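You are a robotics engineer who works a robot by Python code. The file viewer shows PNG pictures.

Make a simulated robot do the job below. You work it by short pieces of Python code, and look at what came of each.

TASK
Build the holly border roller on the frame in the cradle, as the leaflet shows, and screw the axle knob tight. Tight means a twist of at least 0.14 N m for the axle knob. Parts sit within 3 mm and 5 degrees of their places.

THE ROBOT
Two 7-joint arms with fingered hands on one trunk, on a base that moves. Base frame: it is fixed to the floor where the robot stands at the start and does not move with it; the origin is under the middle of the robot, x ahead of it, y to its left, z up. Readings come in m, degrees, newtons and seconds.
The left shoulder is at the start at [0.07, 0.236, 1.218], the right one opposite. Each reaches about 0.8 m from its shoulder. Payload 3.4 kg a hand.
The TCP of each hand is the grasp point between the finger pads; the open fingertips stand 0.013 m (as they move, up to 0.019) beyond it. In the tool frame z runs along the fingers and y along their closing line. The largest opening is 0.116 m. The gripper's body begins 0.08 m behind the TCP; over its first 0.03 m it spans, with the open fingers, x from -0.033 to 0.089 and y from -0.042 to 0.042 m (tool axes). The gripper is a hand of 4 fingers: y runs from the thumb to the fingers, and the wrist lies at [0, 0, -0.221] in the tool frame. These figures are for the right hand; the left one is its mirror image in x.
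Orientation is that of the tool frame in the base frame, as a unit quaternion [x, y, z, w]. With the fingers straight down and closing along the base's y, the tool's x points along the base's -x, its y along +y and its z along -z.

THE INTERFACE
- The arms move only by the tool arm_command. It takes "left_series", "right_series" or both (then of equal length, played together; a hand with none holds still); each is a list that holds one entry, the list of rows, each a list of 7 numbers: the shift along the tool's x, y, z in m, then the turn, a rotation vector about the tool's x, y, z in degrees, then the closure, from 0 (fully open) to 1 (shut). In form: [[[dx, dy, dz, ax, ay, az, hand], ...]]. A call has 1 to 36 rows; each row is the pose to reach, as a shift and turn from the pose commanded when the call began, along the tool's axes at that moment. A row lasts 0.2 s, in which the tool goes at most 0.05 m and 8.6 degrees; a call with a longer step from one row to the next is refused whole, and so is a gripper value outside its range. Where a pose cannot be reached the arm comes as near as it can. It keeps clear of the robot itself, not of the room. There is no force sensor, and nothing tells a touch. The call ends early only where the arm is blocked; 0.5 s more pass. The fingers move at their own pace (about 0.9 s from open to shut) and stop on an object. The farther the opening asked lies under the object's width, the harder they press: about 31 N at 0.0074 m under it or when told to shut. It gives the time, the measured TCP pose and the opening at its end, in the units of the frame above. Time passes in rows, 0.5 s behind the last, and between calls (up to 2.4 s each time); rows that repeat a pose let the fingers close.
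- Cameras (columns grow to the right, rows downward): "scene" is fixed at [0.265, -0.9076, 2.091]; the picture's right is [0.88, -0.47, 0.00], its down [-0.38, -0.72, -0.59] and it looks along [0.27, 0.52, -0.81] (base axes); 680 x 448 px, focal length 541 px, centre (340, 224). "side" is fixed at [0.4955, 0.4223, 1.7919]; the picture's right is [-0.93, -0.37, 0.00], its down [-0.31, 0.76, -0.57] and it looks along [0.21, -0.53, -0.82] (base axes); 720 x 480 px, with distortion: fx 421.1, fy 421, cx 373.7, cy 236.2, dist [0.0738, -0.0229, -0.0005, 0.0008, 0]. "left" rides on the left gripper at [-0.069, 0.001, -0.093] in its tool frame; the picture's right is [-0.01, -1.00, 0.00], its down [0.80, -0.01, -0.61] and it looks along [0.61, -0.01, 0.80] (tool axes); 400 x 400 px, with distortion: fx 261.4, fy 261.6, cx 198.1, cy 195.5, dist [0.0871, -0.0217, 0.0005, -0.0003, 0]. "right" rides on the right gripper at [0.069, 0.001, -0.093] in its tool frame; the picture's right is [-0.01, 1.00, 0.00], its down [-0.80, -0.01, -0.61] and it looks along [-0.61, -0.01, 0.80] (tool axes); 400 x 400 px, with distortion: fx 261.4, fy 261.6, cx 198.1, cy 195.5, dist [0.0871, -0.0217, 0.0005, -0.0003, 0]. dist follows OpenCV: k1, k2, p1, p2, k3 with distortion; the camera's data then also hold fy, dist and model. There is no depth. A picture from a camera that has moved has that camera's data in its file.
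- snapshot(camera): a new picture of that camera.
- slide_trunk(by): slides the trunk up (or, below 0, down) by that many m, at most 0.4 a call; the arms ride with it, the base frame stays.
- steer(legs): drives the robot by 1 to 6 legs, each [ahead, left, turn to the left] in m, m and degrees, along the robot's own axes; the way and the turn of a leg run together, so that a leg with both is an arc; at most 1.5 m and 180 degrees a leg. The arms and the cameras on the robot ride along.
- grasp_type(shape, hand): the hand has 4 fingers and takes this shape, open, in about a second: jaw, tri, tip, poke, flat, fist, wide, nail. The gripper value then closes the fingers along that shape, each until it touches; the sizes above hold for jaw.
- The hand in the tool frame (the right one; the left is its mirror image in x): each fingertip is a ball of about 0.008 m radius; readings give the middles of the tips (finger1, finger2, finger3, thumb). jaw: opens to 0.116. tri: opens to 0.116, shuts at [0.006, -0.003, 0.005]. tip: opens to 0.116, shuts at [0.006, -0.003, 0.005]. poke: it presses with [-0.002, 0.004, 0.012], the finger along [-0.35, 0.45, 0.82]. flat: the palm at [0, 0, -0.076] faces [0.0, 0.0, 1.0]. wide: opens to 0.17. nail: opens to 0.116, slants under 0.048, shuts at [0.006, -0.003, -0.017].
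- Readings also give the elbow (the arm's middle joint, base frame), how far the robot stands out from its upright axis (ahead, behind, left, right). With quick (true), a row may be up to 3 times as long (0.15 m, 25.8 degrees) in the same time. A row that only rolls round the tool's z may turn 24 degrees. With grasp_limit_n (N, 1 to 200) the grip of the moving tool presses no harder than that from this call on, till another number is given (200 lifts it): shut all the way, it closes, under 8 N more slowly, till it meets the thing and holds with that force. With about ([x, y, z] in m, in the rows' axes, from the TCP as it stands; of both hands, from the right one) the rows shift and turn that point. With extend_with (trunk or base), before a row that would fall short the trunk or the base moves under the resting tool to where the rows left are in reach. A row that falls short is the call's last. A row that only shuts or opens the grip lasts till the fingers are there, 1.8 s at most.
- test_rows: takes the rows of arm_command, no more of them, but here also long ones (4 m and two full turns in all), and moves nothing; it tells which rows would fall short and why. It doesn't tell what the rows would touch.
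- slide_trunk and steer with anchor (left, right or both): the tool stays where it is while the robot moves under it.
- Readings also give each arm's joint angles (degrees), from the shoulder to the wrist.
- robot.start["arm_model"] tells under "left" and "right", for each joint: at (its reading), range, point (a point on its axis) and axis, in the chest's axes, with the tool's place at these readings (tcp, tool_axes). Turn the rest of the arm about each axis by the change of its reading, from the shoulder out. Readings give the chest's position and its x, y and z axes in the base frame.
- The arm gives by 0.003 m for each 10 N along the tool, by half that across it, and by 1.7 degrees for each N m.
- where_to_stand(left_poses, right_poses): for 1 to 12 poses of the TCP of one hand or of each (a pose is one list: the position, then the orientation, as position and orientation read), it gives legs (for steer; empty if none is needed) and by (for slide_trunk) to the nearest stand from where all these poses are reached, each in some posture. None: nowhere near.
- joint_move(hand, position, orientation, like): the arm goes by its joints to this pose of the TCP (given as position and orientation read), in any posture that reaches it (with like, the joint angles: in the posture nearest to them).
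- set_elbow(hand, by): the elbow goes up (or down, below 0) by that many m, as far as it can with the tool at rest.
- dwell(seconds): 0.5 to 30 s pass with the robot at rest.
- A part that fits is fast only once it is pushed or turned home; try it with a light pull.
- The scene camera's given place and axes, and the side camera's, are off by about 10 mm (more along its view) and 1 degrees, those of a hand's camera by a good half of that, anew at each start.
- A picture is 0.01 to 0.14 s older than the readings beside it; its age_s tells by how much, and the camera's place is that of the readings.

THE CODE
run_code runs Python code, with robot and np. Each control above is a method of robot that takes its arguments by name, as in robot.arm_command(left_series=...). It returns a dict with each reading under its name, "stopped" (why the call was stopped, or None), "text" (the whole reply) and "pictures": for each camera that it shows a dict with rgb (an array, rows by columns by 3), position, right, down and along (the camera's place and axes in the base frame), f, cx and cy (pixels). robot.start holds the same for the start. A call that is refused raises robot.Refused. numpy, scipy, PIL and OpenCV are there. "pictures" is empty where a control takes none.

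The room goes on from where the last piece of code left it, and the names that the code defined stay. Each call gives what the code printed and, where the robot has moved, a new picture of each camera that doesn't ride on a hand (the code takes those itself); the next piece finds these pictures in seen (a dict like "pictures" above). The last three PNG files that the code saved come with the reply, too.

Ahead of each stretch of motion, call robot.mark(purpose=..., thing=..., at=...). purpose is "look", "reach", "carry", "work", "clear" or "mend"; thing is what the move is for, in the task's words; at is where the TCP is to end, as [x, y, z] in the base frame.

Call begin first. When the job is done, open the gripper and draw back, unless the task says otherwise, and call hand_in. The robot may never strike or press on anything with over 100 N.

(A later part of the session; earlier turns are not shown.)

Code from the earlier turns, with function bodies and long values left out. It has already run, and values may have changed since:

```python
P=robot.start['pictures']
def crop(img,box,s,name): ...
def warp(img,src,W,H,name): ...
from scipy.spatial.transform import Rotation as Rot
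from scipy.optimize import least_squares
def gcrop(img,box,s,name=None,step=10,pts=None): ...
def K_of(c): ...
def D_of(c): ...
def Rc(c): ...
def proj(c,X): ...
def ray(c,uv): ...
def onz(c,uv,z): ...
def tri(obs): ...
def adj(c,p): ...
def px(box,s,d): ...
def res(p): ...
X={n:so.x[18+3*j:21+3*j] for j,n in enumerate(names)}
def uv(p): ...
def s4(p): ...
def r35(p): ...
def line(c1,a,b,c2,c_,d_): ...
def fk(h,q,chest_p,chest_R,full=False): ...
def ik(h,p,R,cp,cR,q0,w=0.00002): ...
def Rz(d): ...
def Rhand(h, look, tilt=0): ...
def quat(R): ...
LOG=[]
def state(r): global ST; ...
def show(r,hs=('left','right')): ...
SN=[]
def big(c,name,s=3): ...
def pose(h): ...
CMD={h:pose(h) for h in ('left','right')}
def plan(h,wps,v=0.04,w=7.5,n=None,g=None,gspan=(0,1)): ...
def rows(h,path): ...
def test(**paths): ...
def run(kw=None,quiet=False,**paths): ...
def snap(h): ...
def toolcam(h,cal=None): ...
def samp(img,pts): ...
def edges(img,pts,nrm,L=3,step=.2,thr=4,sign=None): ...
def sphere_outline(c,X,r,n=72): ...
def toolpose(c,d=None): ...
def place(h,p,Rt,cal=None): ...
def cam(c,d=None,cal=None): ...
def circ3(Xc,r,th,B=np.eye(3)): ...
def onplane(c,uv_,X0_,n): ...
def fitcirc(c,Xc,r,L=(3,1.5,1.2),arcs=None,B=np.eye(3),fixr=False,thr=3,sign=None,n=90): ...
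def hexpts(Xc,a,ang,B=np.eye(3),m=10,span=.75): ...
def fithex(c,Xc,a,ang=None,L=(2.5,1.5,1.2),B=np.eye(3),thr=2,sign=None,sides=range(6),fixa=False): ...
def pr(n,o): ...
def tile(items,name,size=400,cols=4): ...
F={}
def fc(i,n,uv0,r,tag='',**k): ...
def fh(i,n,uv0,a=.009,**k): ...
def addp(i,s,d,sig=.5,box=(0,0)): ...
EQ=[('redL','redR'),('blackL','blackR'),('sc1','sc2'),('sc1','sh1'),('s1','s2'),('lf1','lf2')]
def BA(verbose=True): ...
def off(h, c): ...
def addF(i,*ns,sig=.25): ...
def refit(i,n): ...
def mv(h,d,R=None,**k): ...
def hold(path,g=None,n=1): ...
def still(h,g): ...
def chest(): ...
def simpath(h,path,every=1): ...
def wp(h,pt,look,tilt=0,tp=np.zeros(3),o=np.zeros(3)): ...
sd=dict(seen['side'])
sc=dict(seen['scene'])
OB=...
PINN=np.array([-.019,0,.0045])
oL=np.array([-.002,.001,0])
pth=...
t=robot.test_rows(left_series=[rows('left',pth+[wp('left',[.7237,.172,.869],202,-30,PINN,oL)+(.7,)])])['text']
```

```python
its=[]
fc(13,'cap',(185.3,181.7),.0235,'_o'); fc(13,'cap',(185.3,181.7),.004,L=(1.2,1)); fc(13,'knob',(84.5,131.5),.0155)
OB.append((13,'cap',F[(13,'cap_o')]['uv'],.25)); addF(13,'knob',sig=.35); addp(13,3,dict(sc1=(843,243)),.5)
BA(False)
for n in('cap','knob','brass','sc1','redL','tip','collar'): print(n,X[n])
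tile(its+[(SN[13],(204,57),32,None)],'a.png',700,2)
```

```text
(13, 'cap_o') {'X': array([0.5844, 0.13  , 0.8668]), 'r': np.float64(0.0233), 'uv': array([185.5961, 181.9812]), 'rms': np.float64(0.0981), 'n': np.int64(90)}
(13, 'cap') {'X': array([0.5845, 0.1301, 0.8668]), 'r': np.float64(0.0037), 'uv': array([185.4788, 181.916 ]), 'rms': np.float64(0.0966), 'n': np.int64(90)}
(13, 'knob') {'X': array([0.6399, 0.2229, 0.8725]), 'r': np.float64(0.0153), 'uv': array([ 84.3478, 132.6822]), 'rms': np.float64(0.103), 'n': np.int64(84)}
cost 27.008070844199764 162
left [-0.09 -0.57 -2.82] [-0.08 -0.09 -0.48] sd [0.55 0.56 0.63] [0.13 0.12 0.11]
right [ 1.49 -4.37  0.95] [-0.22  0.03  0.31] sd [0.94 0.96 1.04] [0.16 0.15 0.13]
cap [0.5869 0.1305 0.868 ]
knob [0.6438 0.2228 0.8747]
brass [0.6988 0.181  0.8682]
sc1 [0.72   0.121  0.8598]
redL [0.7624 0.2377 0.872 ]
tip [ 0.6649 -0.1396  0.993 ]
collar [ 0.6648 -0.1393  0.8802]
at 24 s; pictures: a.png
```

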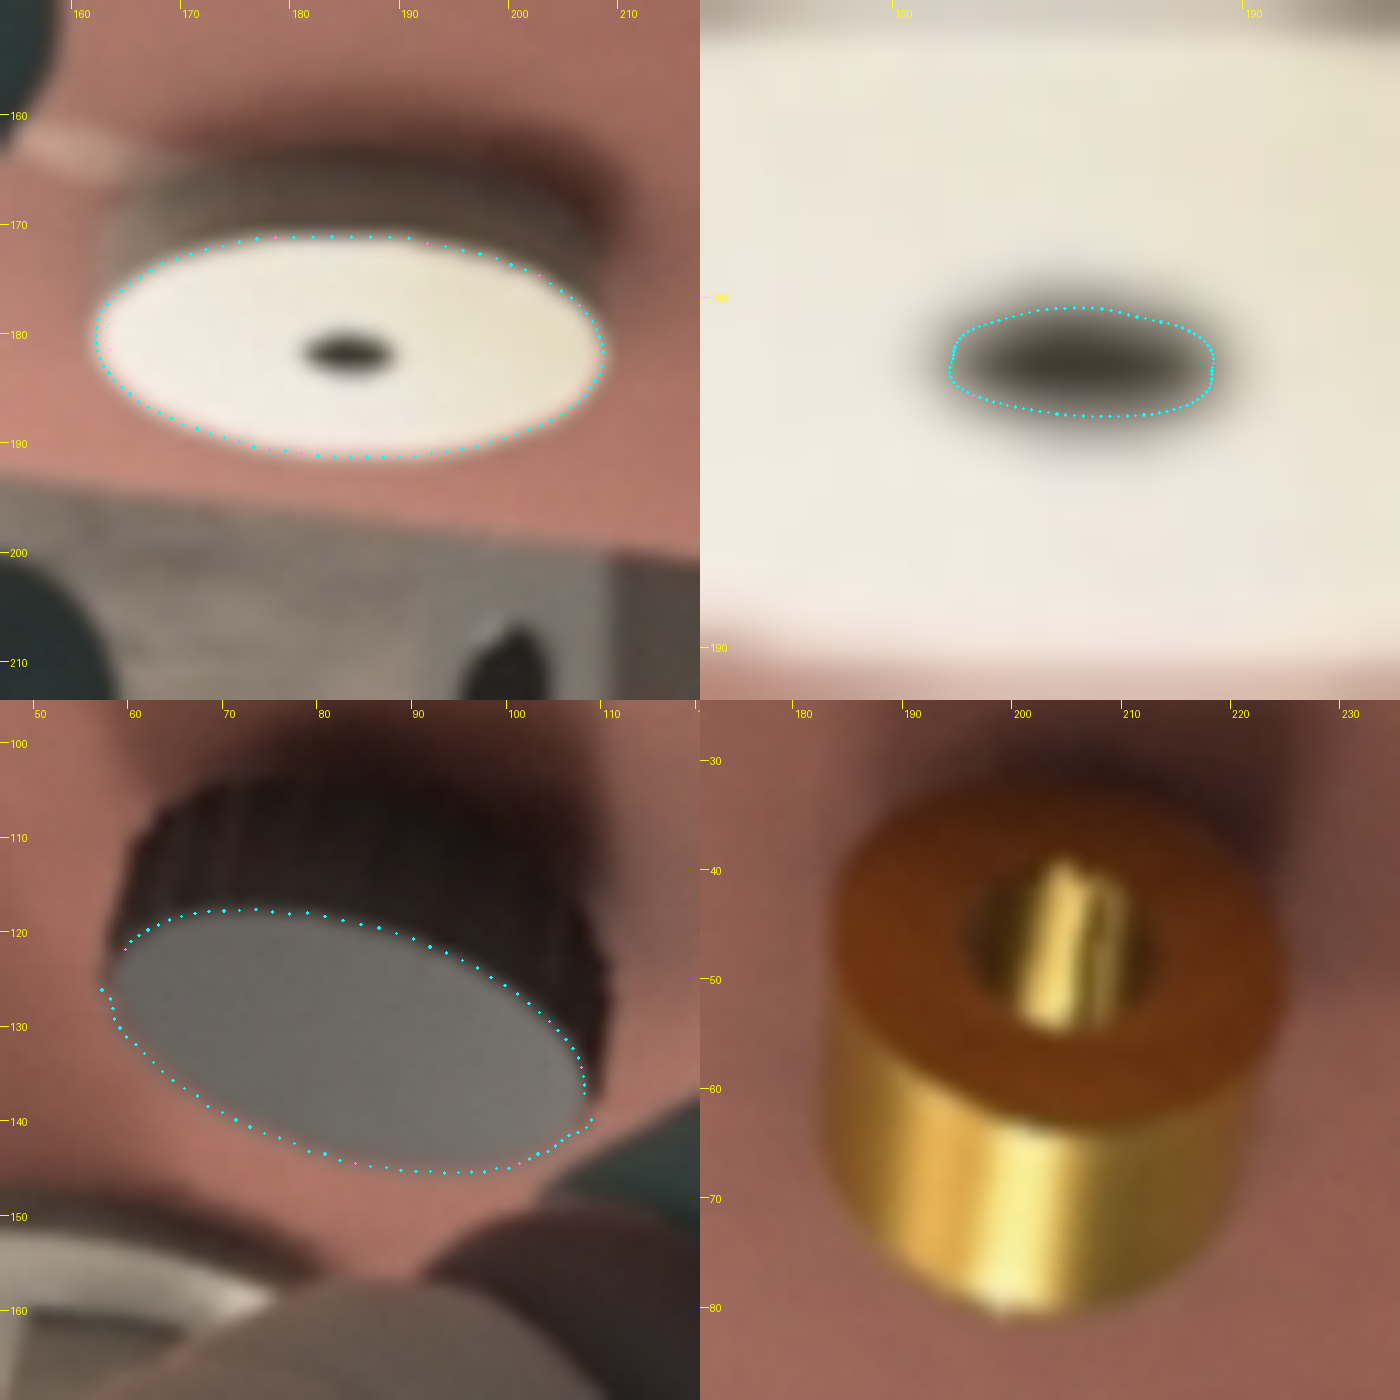

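```python
def basis(n):
    n=np.array(n,float); n/=np.linalg.norm(n); e=np.cross(n,[0,0,1.]) if abs(n[2])<.9 else np.cross([0,1.,0],n); e/=np.linalg.norm(e); return np.c_[e,np.cross(n,e),n]
def fitmodel(c,model,q0,scale,L=(3,2,1.2),prior=None,thr=3,n=90):
    """model(q) -> list of (centre,r,B,arcs); fits the picture's edges"""
    q=np.array(q0,float); th=np.linspace(0,2*np.pi,n,endpoint=False)
    for l in L:
        E=[]
        for (Xc,r,B,arcs) in model(q):
            p=proj(c,circ3(Xc,r,th,B)); tg=proj(c,circ3(Xc,r,th+.01,B))-proj(c,circ3(Xc,r,th-.01,B)); nr=np.c_[tg[:,1],-tg[:,0]]; nr/=np.linalg.norm(nr,axis=1)[:,None]
            e,ok=edges(c['rgb'],p,nr,l,thr=thr); c0=proj(c,Xc)[0]
            if arcs is not None:
                an=np.degrees(np.arctan2(-(p-c0)[:,1],(p-c0)[:,0]))%360; ok&=np.any([((an-a0)%360)<=((a1-a0)%360) for a0,a1 in arcs],axis=0)
            E.append((th[ok],e[ok],nr[ok]))
        def f(q):
            o=[((proj(c,circ3(Xc,r,t,B))-e)*nr).sum(1) for (Xc,r,B,_),(t,e,nr) in zip(model(q),E) if len(t)]
            if prior: o.append(np.atleast_1d(prior(q)))
            return np.concatenate(o)
        s=least_squares(f,q,loss='cauchy',f_scale=.3,x_scale=scale); q=s.x
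    sd=0.3*np.sqrt(np.diag(np.linalg.pinv(s.jac.T@s.jac)))
    return q,sd,np.vstack([e for _,e,_ in E]),np.median(np.abs(s.fun))
c=cam(SN[13])
def m(q):
    n=np.array([np.cos(q[3]),np.sin(q[3]),0]); B=basis(n)
    return [(q[:3],.00993,B,None),(q[:3]-n*q[4],.00993,B,[(195,340)])]
x0=onz(c,[(204.3,47.3)],.868)[0]
q,sd_,e,rm=fitmodel(c,m,np.r_[x0,np.radians(14),.011],[1e-3]*3+[.05,1e-3]); print(q,np.degrees(q[3]),sd_,rm)
SPC=q[:3]-np.array([np.cos(q[3]),np.sin(q[3]),0])*q[4]/2; SPA=np.degrees(q[3]); SPL=q[4]; print(SPC)
its=[(c,(204,57),32,e)]
for n,r_,h0,arc in (('cap',.0232,.009,[(100,170)]),('knob',.0156,.016,[(100,150)])):
    q,sd_,e,rm=fitmodel(c,lambda q:[(np.r_[q[:2],X[n][2]],q[2],np.eye(3),None),(np.r_[q[:2],X[n][2]-q[3]],q[2],np.eye(3),arc)],np.r_[X[n][:2],r_,h0],[1e-3]*4,thr=1.5); print(n,q,rm); its.append((c,proj(c,X[n])[0],32,e))
tile(its,'a.png',500)
p,Rt=toolpose(SN[13]); print(p+Rt@PINN,off('left',SN[13]))
```

```text
[0.7288 0.1729 0.869  0.2749 0.0093] 15.750609065179301 [0.0002 0.0001 0.0003 0.0057 0.0001] 0.16351545848217372
[0.7243 0.1716 0.869 ]
cap [0.5869 0.1306 0.0231 0.0089] 0.06968695694079355
knob [0.6438 0.2227 0.0151 0.0142] 0.09431910653090361
[0.7224 0.172  0.9201] [-0.0033  0.001   0.0001]
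at 24 s; pictures: a.png
```

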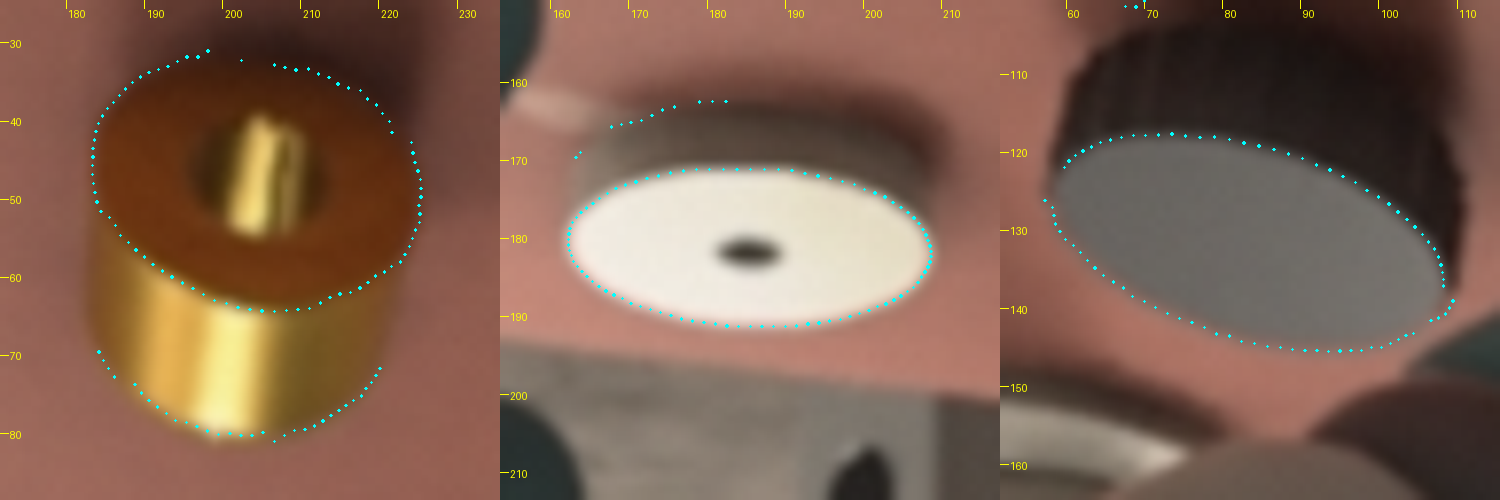

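```python
oL=off('left',SN[13])
pth=plan('left',[wp('left',[SPC[0],SPC[1],.885],180+SPA,-30,PINN,oL),wp('left',[SPC[0],SPC[1],.8697],180+SPA,-30,PINN,oL)],v=.02,g=0.745)
r=run(left=pth); print(r['left_fingertips']); a=snap('left'); print(a['id'])
c=cam(a); p,Rt=toolpose(a); print('pinch',p+Rt@PINN)
x0=SPC+np.array([np.cos(np.radians(SPA)),np.sin(np.radians(SPA)),0])*SPL/2
q,sd_,e,rm=fitmodel(c,m,np.r_[x0,np.radians(SPA),SPL],[1e-3]*3+[.05,1e-3]); print(q,np.degrees(q[3]),rm)
cen=q[:3]-np.array([np.cos(q[3]),np.sin(q[3]),0])*q[4]/2; print('centre',cen,'in tool',Rt.T@(cen-p))
tile([(a,(200,160),80,e)],'a.png',1000)
```

```text
left rows 4 err mm [-3.7  0.4  0.2] deg [ 0.    0.06 -0.17]
t 25.4 stopped None base [0.2583, -0.1786, -6.5] chest [0.259, -0.1805, 1.2204]
left [0.7102, 0.1672, 0.8832] [-0.131, 0.957, -0.035, -0.257] 0.0314 [74.8, 60.5, -94.3, 69.9, -75.6, 96.7, -59.7] elbow [0.5301, 0.2536, 1.1741]
[[-0.0191, 0.0224, 0.0045], [0.019, 0.0228, 0.0042], [0.0189, -0.0228, 0.0049], [-0.0189, -0.0231, 0.0038]]
14
pinch [0.7239 0.1714 0.8701]
[0.7274 0.1724 0.8689 0.2668 0.0094] 15.284716175494667 0.17119005081089445
centre [0.7229 0.1711 0.8689] in tool [-0.0187 -0.      0.006 ]
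at 25 s; pictures: scene, side, a.png
```

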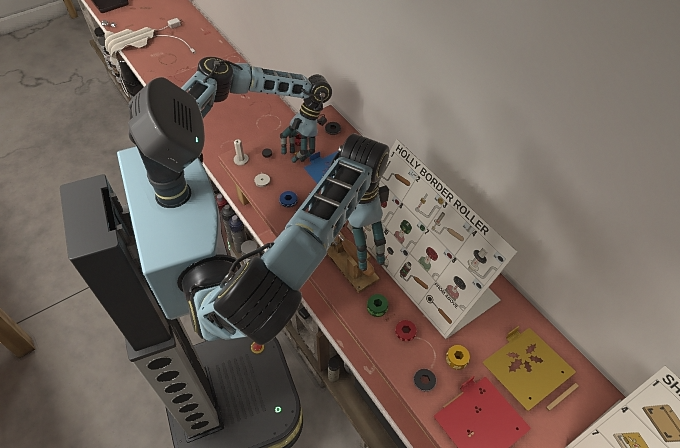

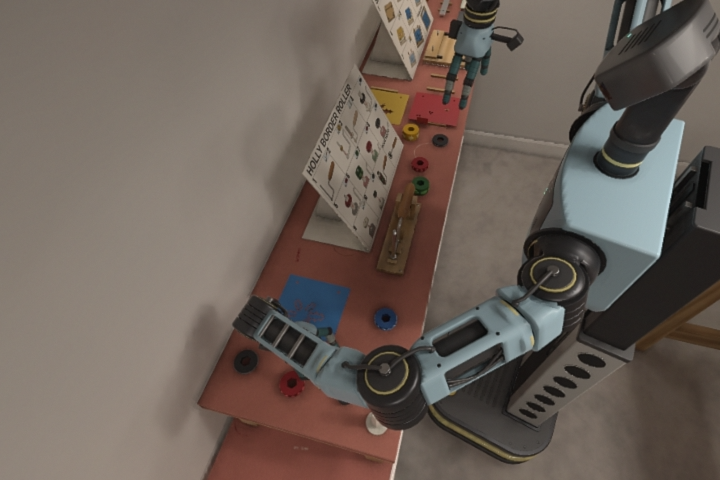

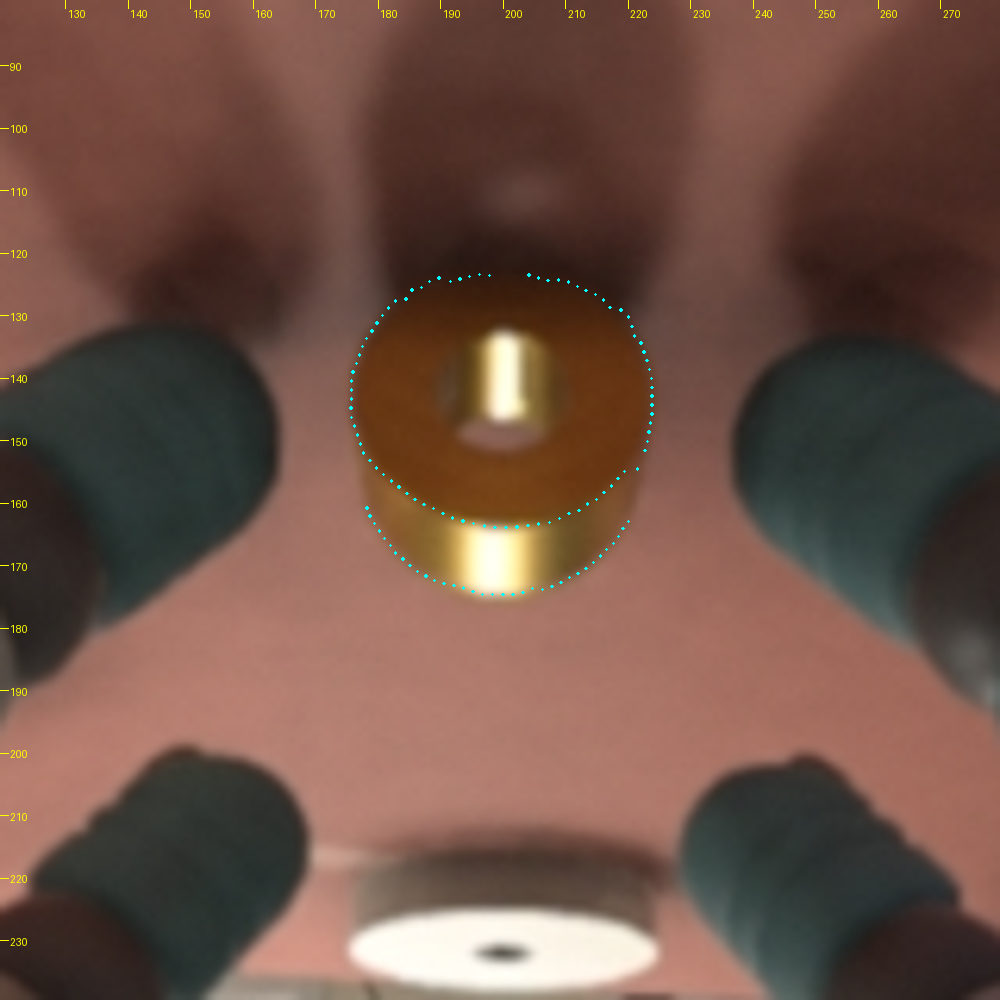

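```python
d=CMD['left'][1]@np.array([0.0003,0,0.0018]); print(d)
pth=hold(mv('left',d,n=1),g=1.0)
r=run(left=pth,kw=dict(grasp_limit_n=8)); print(r['left_fingertips']); a=snap('left'); print(a['id'])
def m2(q):
    n=np.array([np.cos(q[3])*np.cos(q[4]),np.sin(q[3])*np.cos(q[4]),np.sin(q[4])]); B=basis(n)
    return [(q[:3]+n*.0047,.00993,B,[(35,145),(225,315)]),(q[:3]-n*.0047,.00993,B,[(225,315)])]
c=cam(a); p,Rt=toolpose(a)
q,sd_,e,rm=fitmodel(c,m2,np.r_[cen,np.radians(SPA),0],[1e-3]*3+[.05,.05]); print(q,np.degrees(q[3:]),sd_,rm,'in tool',Rt.T@(q[:3]-p))
tile([(a,(200,160),80,e)],'a.png',1000)
```

```text
[-0.0011 -0.0003 -0.0014]
left rows 2 err mm [-2.6  1.6  2.2] deg [ 0.16 -0.03 -0.08]
t 26.4 stopped None base [0.2583, -0.1786, -6.5] chest [0.2588, -0.1808, 1.2205]
left [0.7102, 0.1681, 0.8838] [-0.132, 0.957, -0.034, -0.256] 0.0145 [74.8, 60.6, -94.3, 70.3, -75.7, 96.6, -59.3] elbow [0.5332, 0.2528, 1.1735]
[[-0.0193, 0.0172, 0.0047], [0.0186, 0.0144, 0.0043], [0.0195, -0.0136, 0.0038], [-0.0193, -0.0146, 0.005]]
15
[ 0.7234  0.1722  0.8687  0.24   -0.0079] [13.7528 -0.4549] [0.0003 0.0001 0.0002 0.0124 0.0053] 0.15275761328031412 in tool [-0.0196  0.0005  0.0053]
at 26 s; pictures: scene, side, a.png
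```

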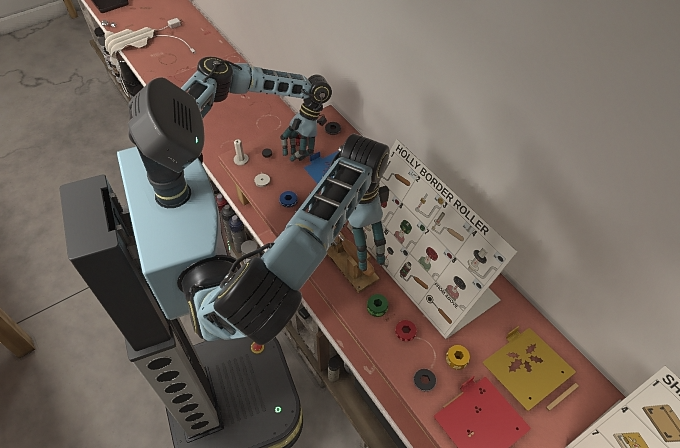

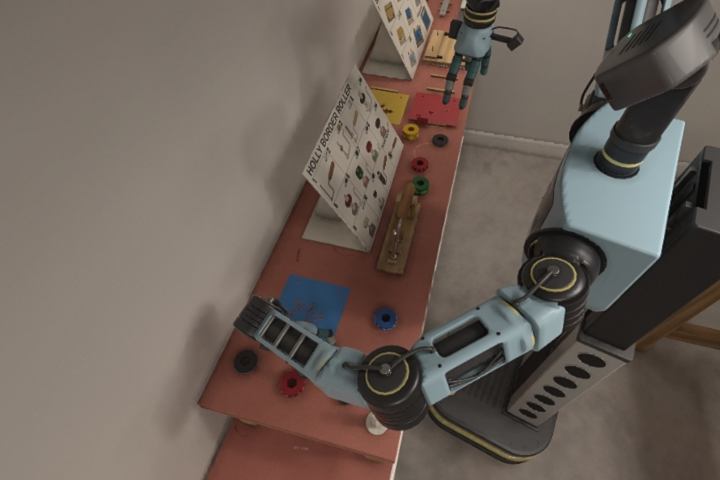

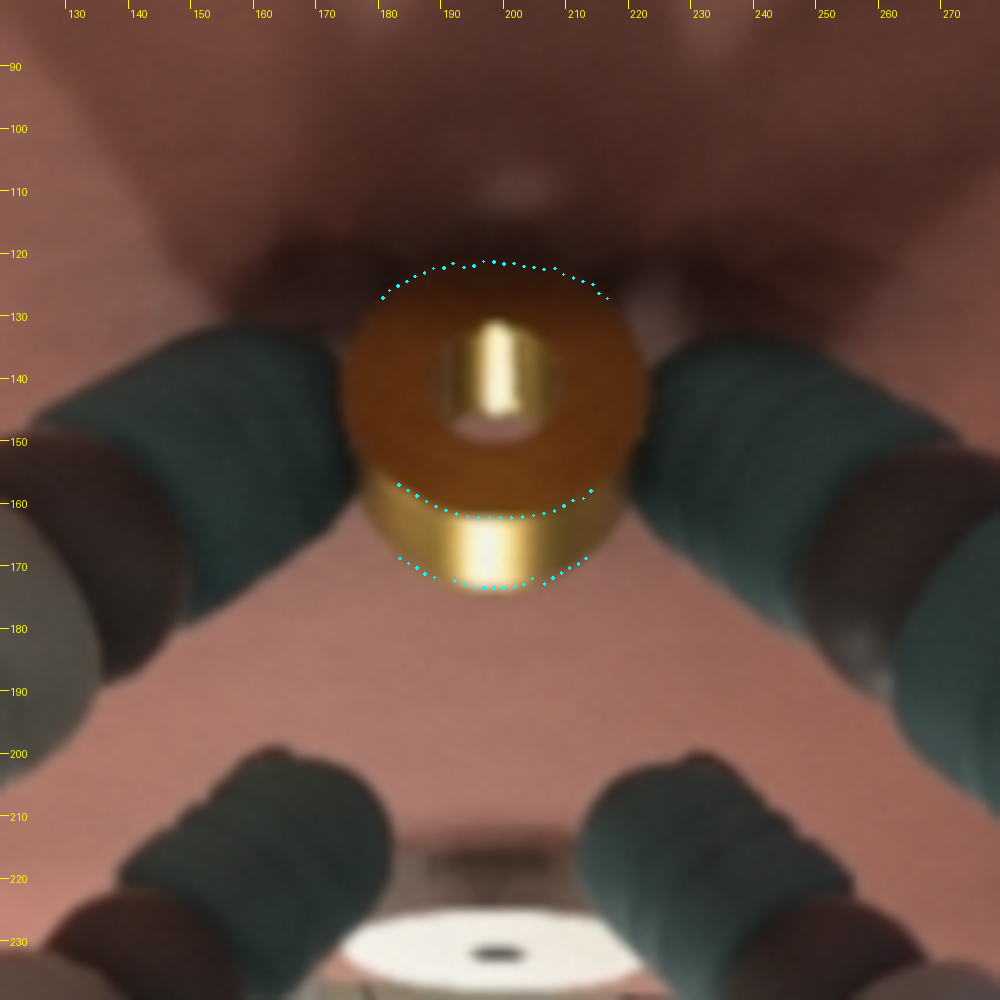

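```python
robot.mark(purpose='carry',thing='brass spacer',at=[0.665,-0.139,0.925])
r=run(left=mv('left',[0,0,.03],n=4)); print(r['left_fingertips']); a=snap('left'); print(a['id'])
def m3(q):   # in the tool frame: centre, then axis as small turns from the nominal
    n=Rot.from_rotvec([0,q[3],0]).apply(Rot.from_rotvec(np.array([.5,0,.866])*q[4]).apply([-.866,0,.5]*np.array([1,1,-1]) )); B=basis(n)
    return [(q[:3]+n*.0047,.00993,B,[(35,145),(225,315)]),(q[:3]-n*.0047,.00993,B,[(225,315)])]
print('axis in tool',Rt.T@np.array([np.cos(np.radians(SPA)),np.sin(np.radians(SPA)),0]))
def tcam(s): 
    c=toolcam(s['h']); c['rgb']=s['rgb']; return c
its=[]
for s in (SN[15],a):
    q,sd_,e,rm=fitmodel(tcam(s),m3,[-.0196,.0005,.0053,0,0],[1e-3]*3+[.05,.05]); print(q[:3],np.degrees(q[3:]),sd_,rm); its.append((s,(200,150),50,e))
tile(its,'a.png',700)
```

```text
left rows 4 err mm [-3.  -0.3  1.5] deg [ 0.03  0.07 -0.06]
t 27.9 stopped None base [0.2583, -0.1786, -6.5] chest [0.2591, -0.1805, 1.2204]
left [0.7098, 0.1662, 0.9131] [-0.132, 0.957, -0.035, -0.257] 0.0 [77.5, 62.8, -92.9, 73.5, -75.4, 100.1, -57.4] elbow [0.5289, 0.2582, 1.1868]
[[-0.0198, 0.009, 0.0047], [0.0183, 0.0071, 0.0061], [0.0193, -0.0059, 0.005], [-0.0182, -0.0056, 0.0056]]
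16
axis in tool [-0.8669  0.0011 -0.4985]
[-0.0196  0.0005  0.0053] [0.6122 3.4078] [0.0002 0.0001 0.0003 0.0055 0.0269] 0.16734570193492035
[-0.0227  0.0026 -0.0034] [12.6504 10.6244] [0.0006 0.0007 0.0013 0.0445 0.1257] 0.0714170847119041
at 28 s; pictures: scene, side, a.png
```

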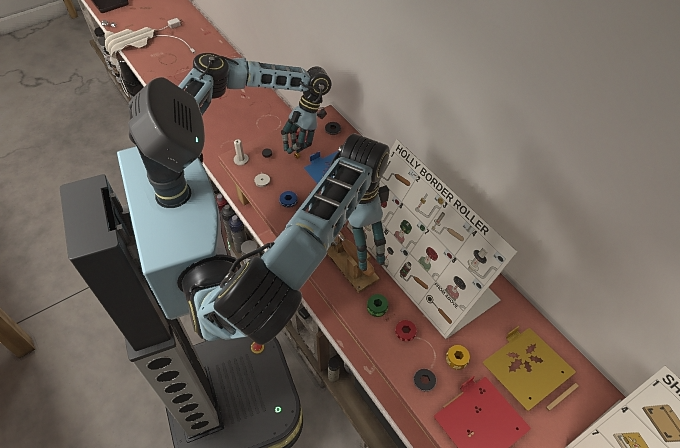

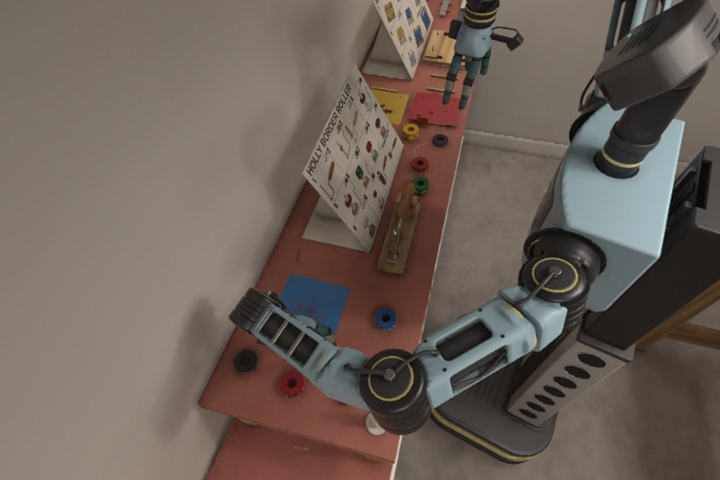

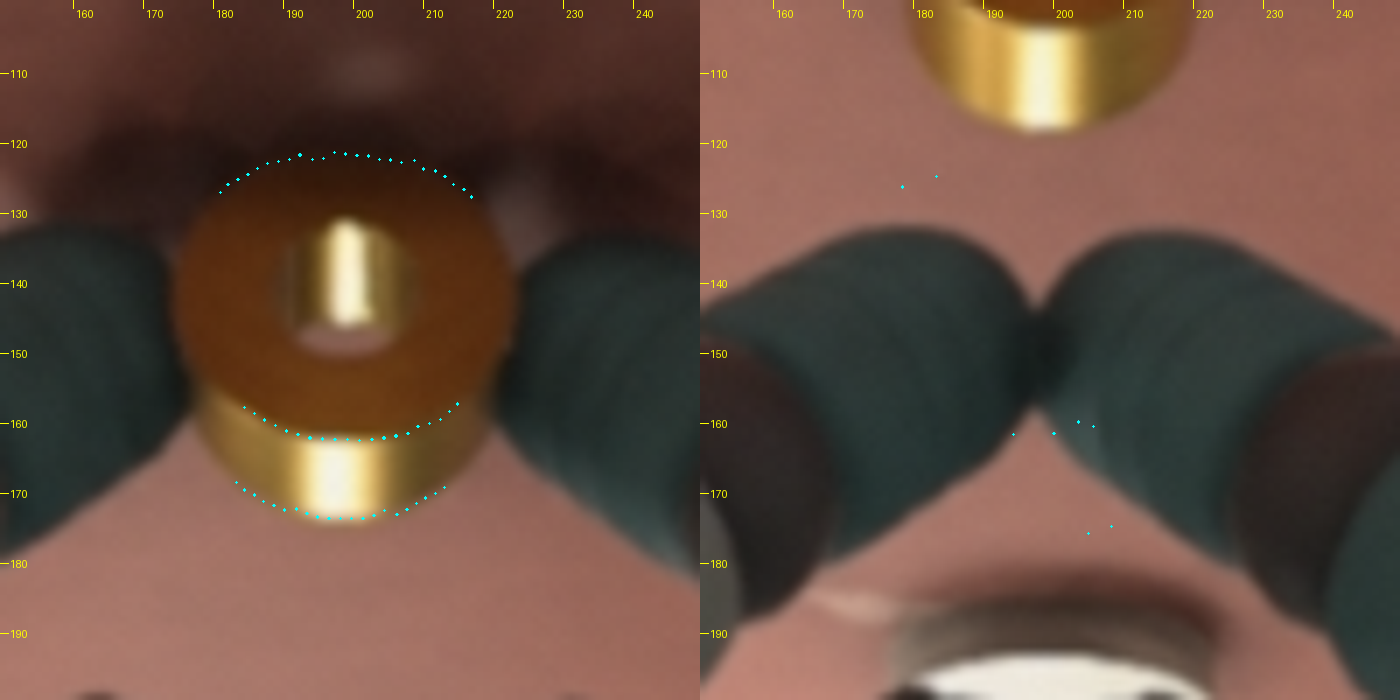

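```python
big(SN[16],'a.png',3)
c=cam(SN[16]); x0=onz(c,[(199,85)],.869)[0]
q,sd_,e,rm=fitmodel(c,m,np.r_[x0,np.radians(SPA),SPL],[1e-3]*3+[.05,1e-3]); print(q,np.degrees(q[3]),rm)
cen=q[:3]-np.array([np.cos(q[3]),np.sin(q[3]),0])*q[4]/2; print('centre',cen)
sc=dict(seen['scene']); sc['h']='scene'
tile([(SN[16],(200,110),60,e),(sc,(300,130),40,None)],'b.png',750)
print(LOG[-2]['text']); print(LOG[-1]['text'])
```

```text
[0.7278 0.1718 0.8686 0.2676 0.0094] 15.330730206860048 0.13365924959213293
centre [0.7232 0.1706 0.8686]
t: 26.4
left_position: [0.7102, 0.1681, 0.8838]
left_orientation: [-0.132, 0.957, -0.034, -0.256]
left_grip_width: 0.0145
left_shape: tip
left_fingertips: [[-0.0193, 0.0172, 0.0047], [0.0186, 0.0144, 0.0043], [0.0195, -0.0136, 0.0038], [-0.0193, -0.0146, 0.005]]
left_joint angles: [74.8, 60.6, -94.3, 70.3, -75.7, 96.6, -59.3]
left_elbow: [0.5332, 0.2528, 1.1735]
right_position: [0.6026, -0.4033, 1.2302]
right_orientation: [0.057, 0.998, 0.001, 0.0]
right_grip_width: 0.1158
right_shape: jaw
right_fingertips: [[0.0197, 0.0657, 0.0051], [-0.0188, 0.0658, 0.0053], [-0.0187, -0.0659, 0.0053], [0.0192, -0.0656, 0.0056]]
right_joint angles: [-8.3, 146.5, 37.0, 109.6, -31.6, 85.5, 131.3]
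right_elbow: [0.3422, -0.5679, 1.4538]
left joints allow a turn about the tool's z of: [110.0, -230.0]
trunk travel left (down, up): [-0.725, 0.215]
robot x, y, heading: [0.2583, -0.1786, -6.5]
stands out: [0.563, 0.263, 0.523, 0.447]
chest position: [0.2588, -0.1808, 1.2205]
chest axes: [[0.9935, -0.1138, -0.0019], [0.1138, 0.9935, -0.0005], [0.0019, 0.0003, 1.0]]
t: 27.9
left_position: [0.7098, 0.1662, 0.9131]
left_orientation: [-0.132, 0.957, -0.035, -0.257]
left_grip_width: 0.0
left_shape: tip
left_fingertips: [[-0.0198, 0.009, 0.0047], [0.0183, 0.0071, 0.0061], [0.0193, -0.0059, 0.005], [-0.0182, -0.0056, 0.0056]]
left_joint angles: [77.5, 62.8, -92.9, 73.5, -75.4, 100.1, -57.4]
left_elbow: [0.5289, 0.2582, 1.1868]
right_position: [0.6027, -0.403, 1.2302]
right_orientation: [0.057, 0.998, 0.001, 0.0]
right_grip_width: 0.1158
right_shape: jaw
right_fingertips: [[0.0197, 0.0657, 0.0051], [-0.0188, 0.0658, 0.0053], [-0.0187, -0.0659, 0.0053], [0.0192, -0.0656, 0.0056]]
right_joint angles: [-8.3, 146.5, 37.0, 109.7, -31.6, 85.6, 131.3]
right_elbow: [0.3422, -0.5679, 1.4538]
left joints allow a turn about the tool's z of: [110.0, -230.0]
trunk travel left (down, up): [-0.725, 0.215]
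robot x, y, heading: [0.2583, -0.1786, -6.5]
stands out: [0.563, 0.263, 0.528, 0.446]
chest position: [0.2591, -0.1805, 1.2204]
chest axes: [[0.9935, -0.1138, -0.0022], [0.1138, 0.9935, -0.0008], [0.0022, 0.0005, 1.0]]
at 28 s; pictures: a.png, b.png
```

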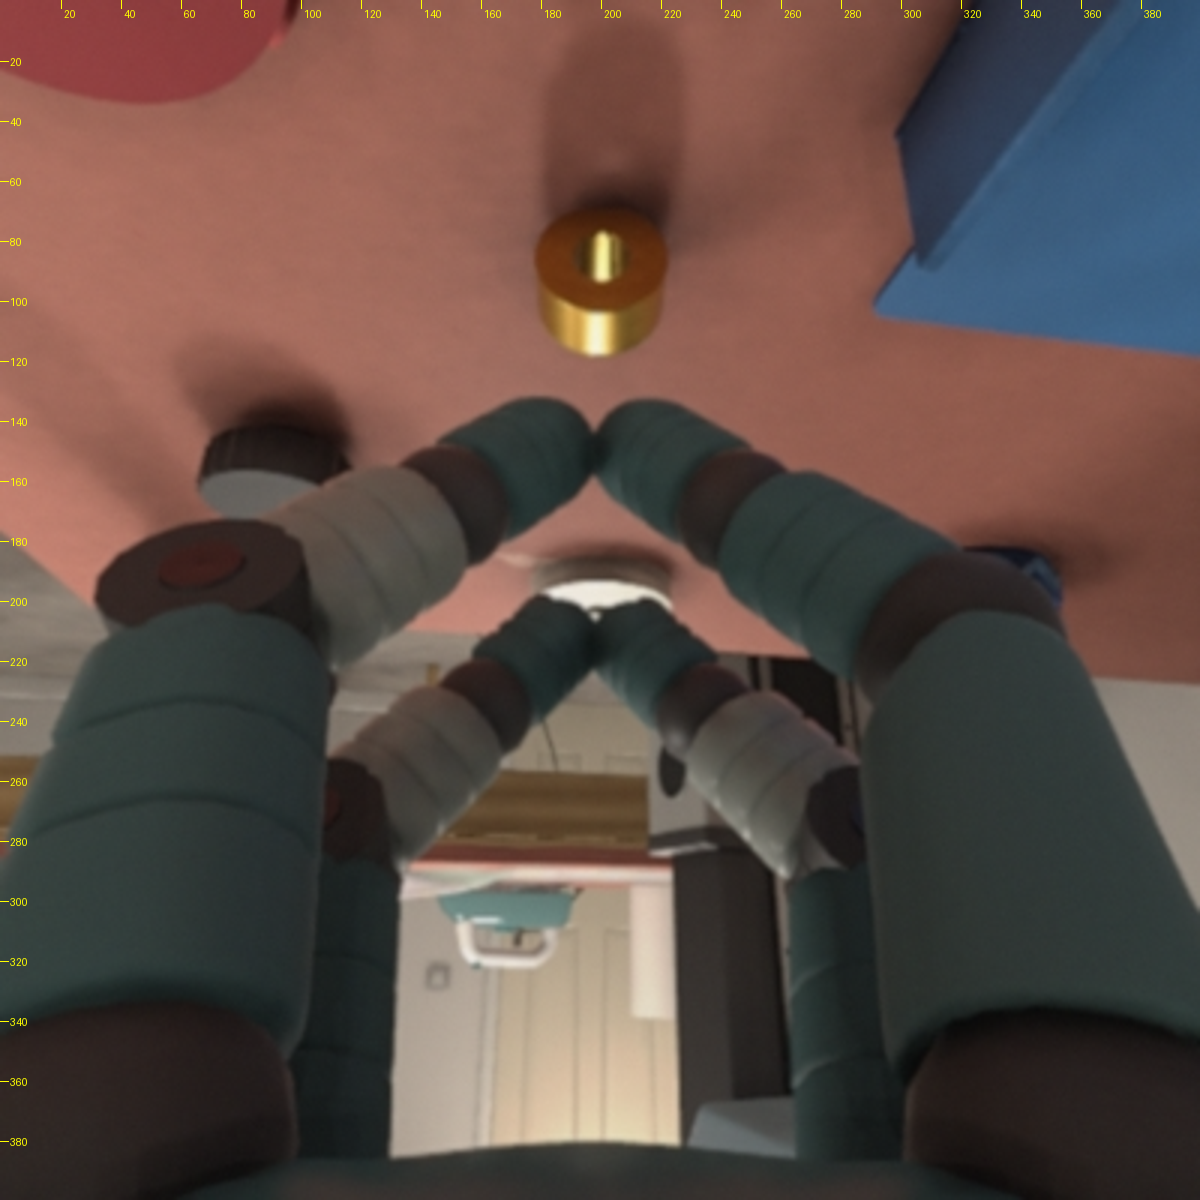

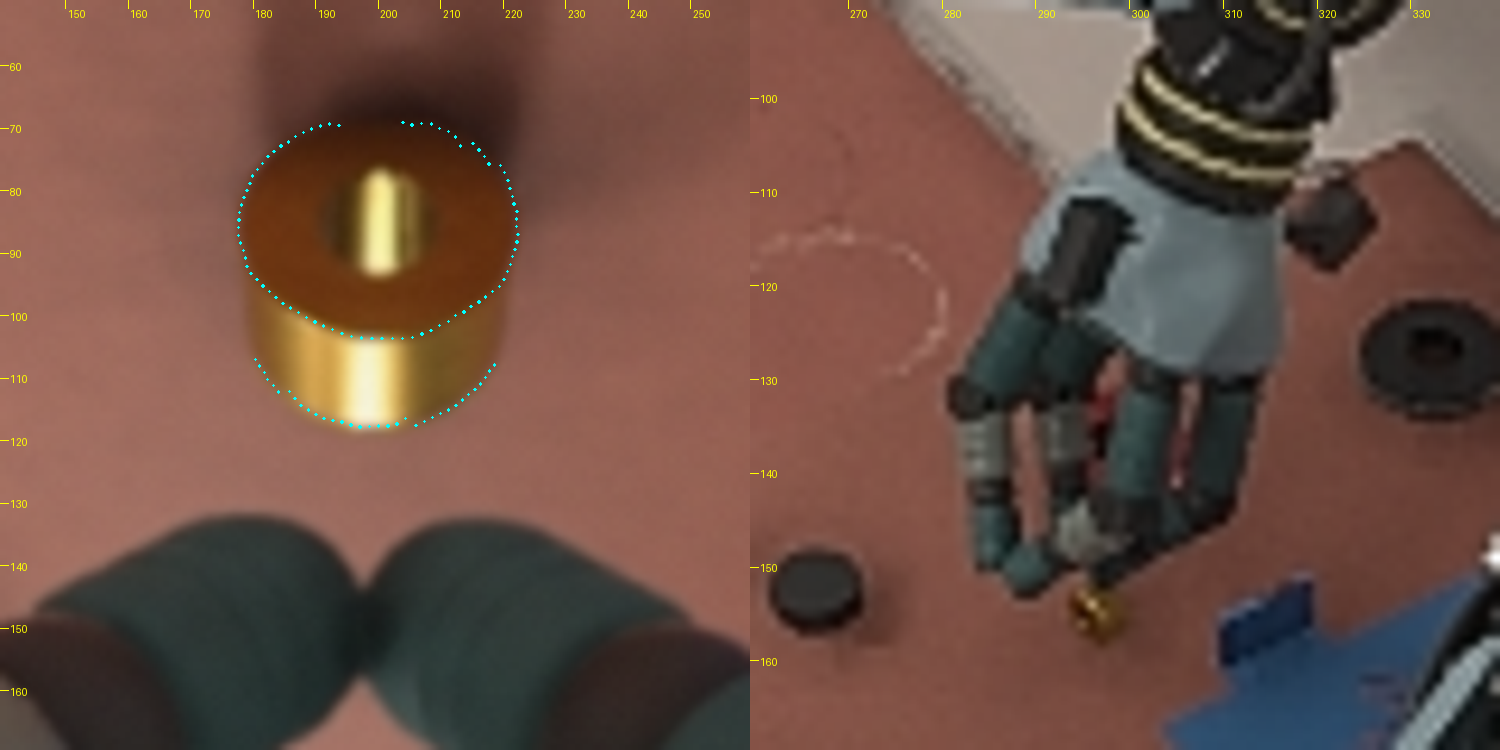

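```python
robot.mark(purpose='mend',thing='brass spacer',at=[0.710,0.167,0.884])
p0,R0_=CMD['left']
pth=[(p0+[0,0,-.002],R0_,.745),(p0+[0,0,-.005],R0_,.745),(p0+[0,0,-.014],R0_,.745),(p0+[0,0,-.024],R0_,.745),(p0+[0,0,-.0286],R0_,.745)]
r=run(left=pth); a=snap('left')
q,sd_,e,rm=fitmodel(tcam(a),m3,[-.0196,.0005,.0053,0,0],[1e-3]*3+[.05,.05]); print(q[:3],np.degrees(q[3:]),rm)
its=[(a,(200,150),60,e)]
if np.linalg.norm(q[:3]-[-.0196,0,.0053])<.0018:
    r=run(left=still('left',1.0),kw=dict(grasp_limit_n=6)); print(r['left_fingertips']); a=snap('left')
    q,sd_,e,rm=fitmodel(tcam(a),m3,q,[1e-3]*3+[.05,.05]); print(q[:3],np.degrees(q[3:]),rm); its.append((a,(200,150),60,e))
tile(its,'a.png',700)
```

```text
left rows 5 err mm [-0.8  1.2  1.6] deg [ 0.03  0.07 -0.06]
t 29.4 stopped None base [0.2583, -0.1786, -6.5] chest [0.2602, -0.1799, 1.2176]
left [0.712, 0.1677, 0.8846] [-0.132, 0.957, -0.035, -0.257] 0.0309 [77.0, 60.7, -97.2, 70.4, -74.2, 96.1, -59.6] elbow [0.5325, 0.2525, 1.1825]
[-0.0195 -0.      0.0066] [0.2222 2.9465] 0.17900258765595012
left rows 1 err mm [-0.9  1.4  1.5] deg [ 0.05 -0.04 -0.05]
t 30.8 stopped None base [0.2583, -0.1786, -6.5] chest [0.2601, -0.1799, 1.2176]
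left [0.7119, 0.1679, 0.8845] [-0.132, 0.957, -0.035, -0.256] 0.0121 [77.0, 60.8, -97.2, 70.6, -74.3, 96.0, -59.5] elbow [0.5325, 0.2525, 1.1825]
[[-0.0188, 0.0159, 0.0042], [0.0188, 0.0076, 0.0055], [0.0186, -0.0072, 0.0049], [-0.0197, -0.0171, 0.0037]]
[-0.0195 -0.0013  0.0065] [-0.0871  4.7713] 0.19445139640667394
at 31 s; pictures: scene, side, a.png
```

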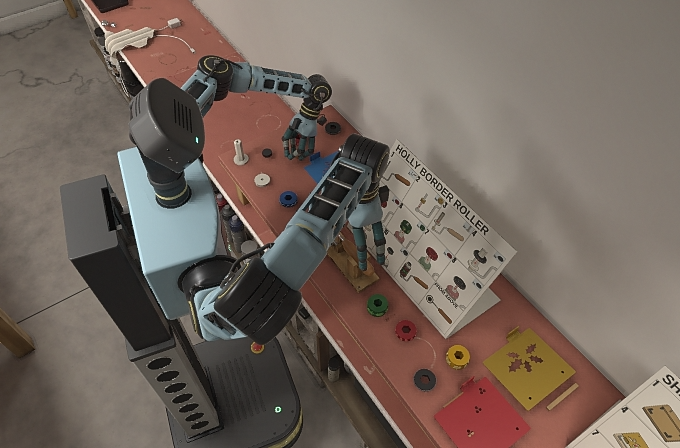

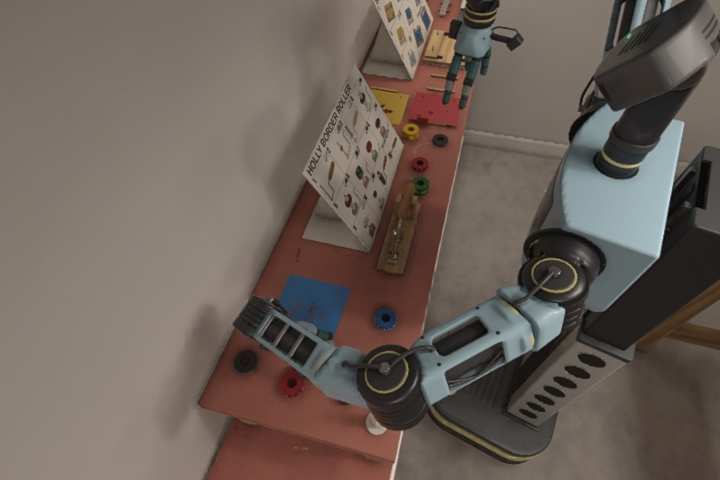

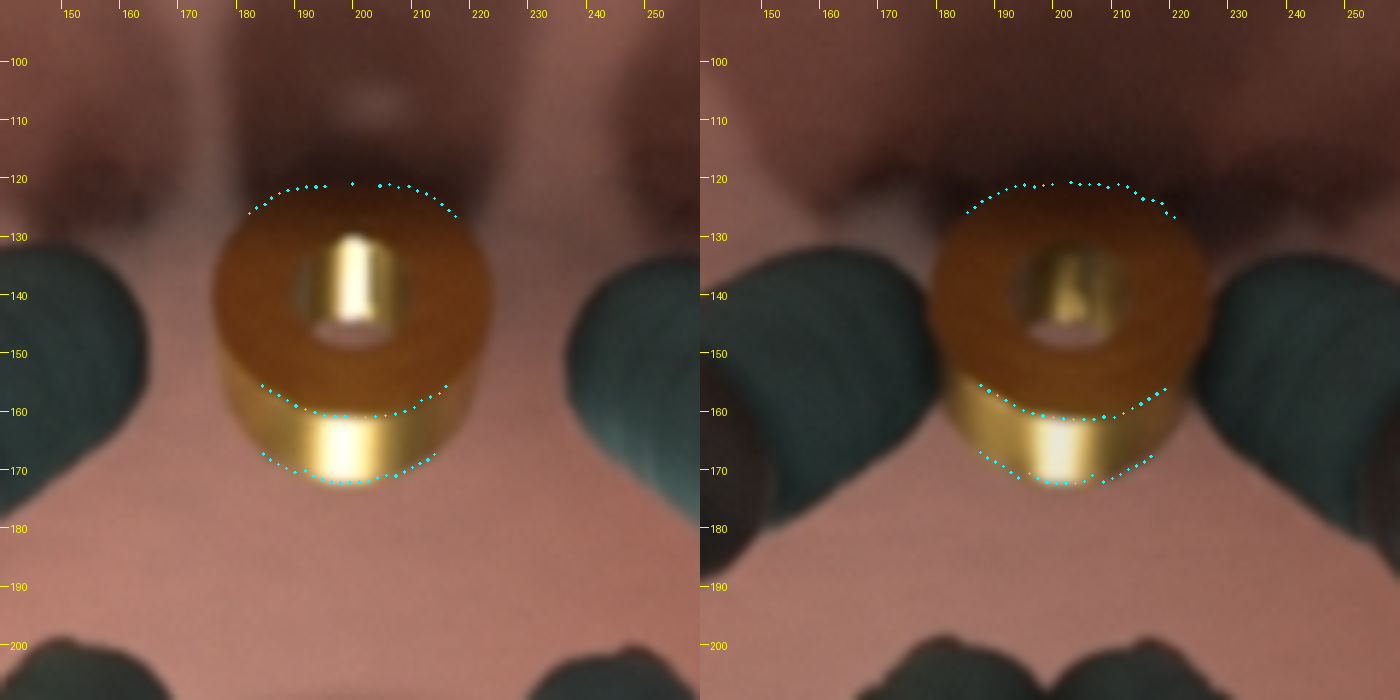

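```python
robot.mark(purpose='carry',thing='brass spacer',at=[0.665,-0.139,0.925])
p0,R0_=CMD['left']
pth=[(p0,R0_,1.)]*4+[(p0+[0,0,z],R0_,1.) for z in (.001,.003,.006,.008)]
r=run(left=pth); print(r['left_fingertips']); a=snap('left')
q,sd_,e,rm=fitmodel(tcam(a),m3,q,[1e-3]*3+[.05,.05]); print(q[:3],np.degrees(q[3:]),rm); its=[its[-1],(a,(200,150),60,e)]
tile(its,'a.png',700)
```

```text
left rows 8 err mm [-2.   1.7  0.7] deg [ 0.05 -0.04 -0.05]
t 32.9 stopped None base [0.2583, -0.1786, -6.5] chest [0.2601, -0.1798, 1.2176]
left [0.7108, 0.1682, 0.8917] [-0.132, 0.957, -0.035, -0.256] 0.0114 [77.8, 61.3, -96.9, 71.4, -74.3, 97.0, -59.0] elbow [0.5319, 0.2559, 1.1821]
[[-0.0199, 0.0142, 0.0045], [0.0189, 0.0059, 0.0042], [0.0186, -0.0054, 0.0033], [-0.0185, -0.0151, 0.004]]
[-0.0196 -0.0015  0.0063] [-0.0822  4.2346] 0.10318316525099112
at 33 s; pictures: scene, side, a.png
```

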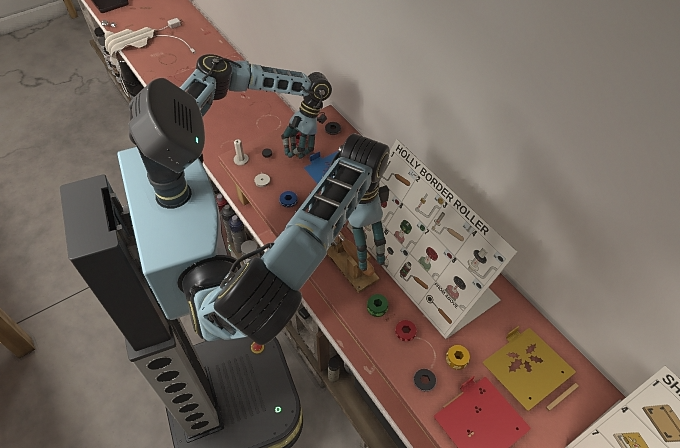

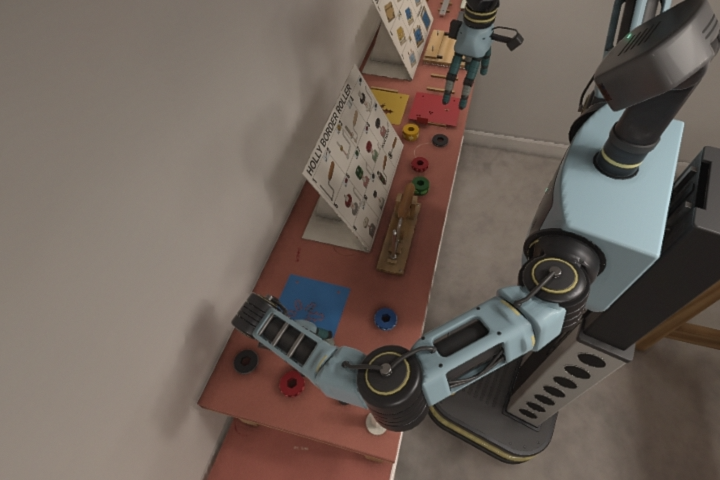

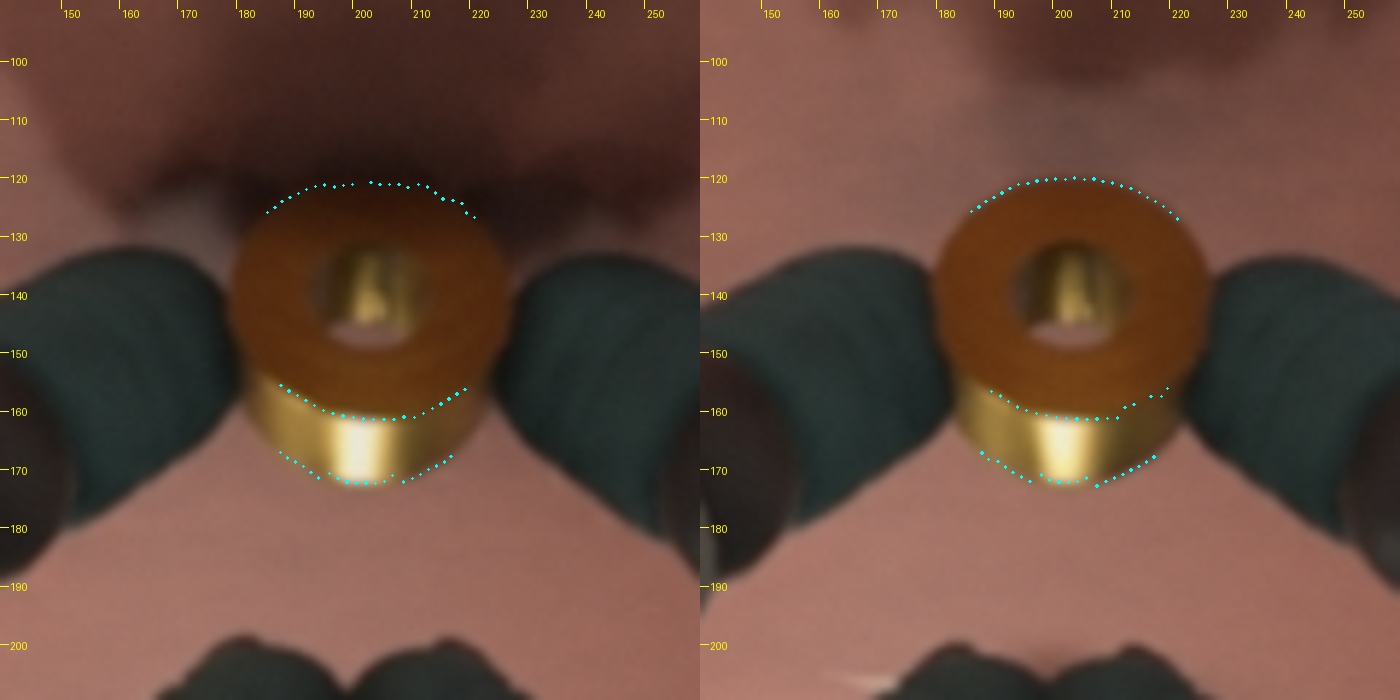

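```python
q0=q.copy(); a0=a
r=state(robot.dwell(seconds=3)); show(r,['left']); print(r['left_fingertips']); a=snap('left')
q,sd_,e,rm=fitmodel(tcam(a),m3,q,[1e-3]*3+[.05,.05]); print(q0[:3],q[:3],np.degrees(q0[3:]),np.degrees(q[3:]),rm); its=[its[-1],(a,(200,150),60,e)]
tile(its,'a.png',700)
```

```text
t 35.9 stopped None base [0.2583, -0.1786, -6.5] chest [0.2602, -0.1798, 1.2176]
left [0.7108, 0.1683, 0.8918] [-0.132, 0.957, -0.035, -0.256] 0.0114 [77.8, 61.3, -96.9, 71.3, -74.3, 97.0, -59.0] elbow [0.5319, 0.2559, 1.1821]
[[-0.0199, 0.0142, 0.0045], [0.0189, 0.0059, 0.0042], [0.0186, -0.0054, 0.0033], [-0.0185, -0.0151, 0.004]]
[-0.0196 -0.0015  0.0063] [-0.0197 -0.0015  0.0063] [-0.0822  4.2346] [0.3606 1.2581] 0.1400028819376533
at 36 s; pictures: scene, side, a.png
```

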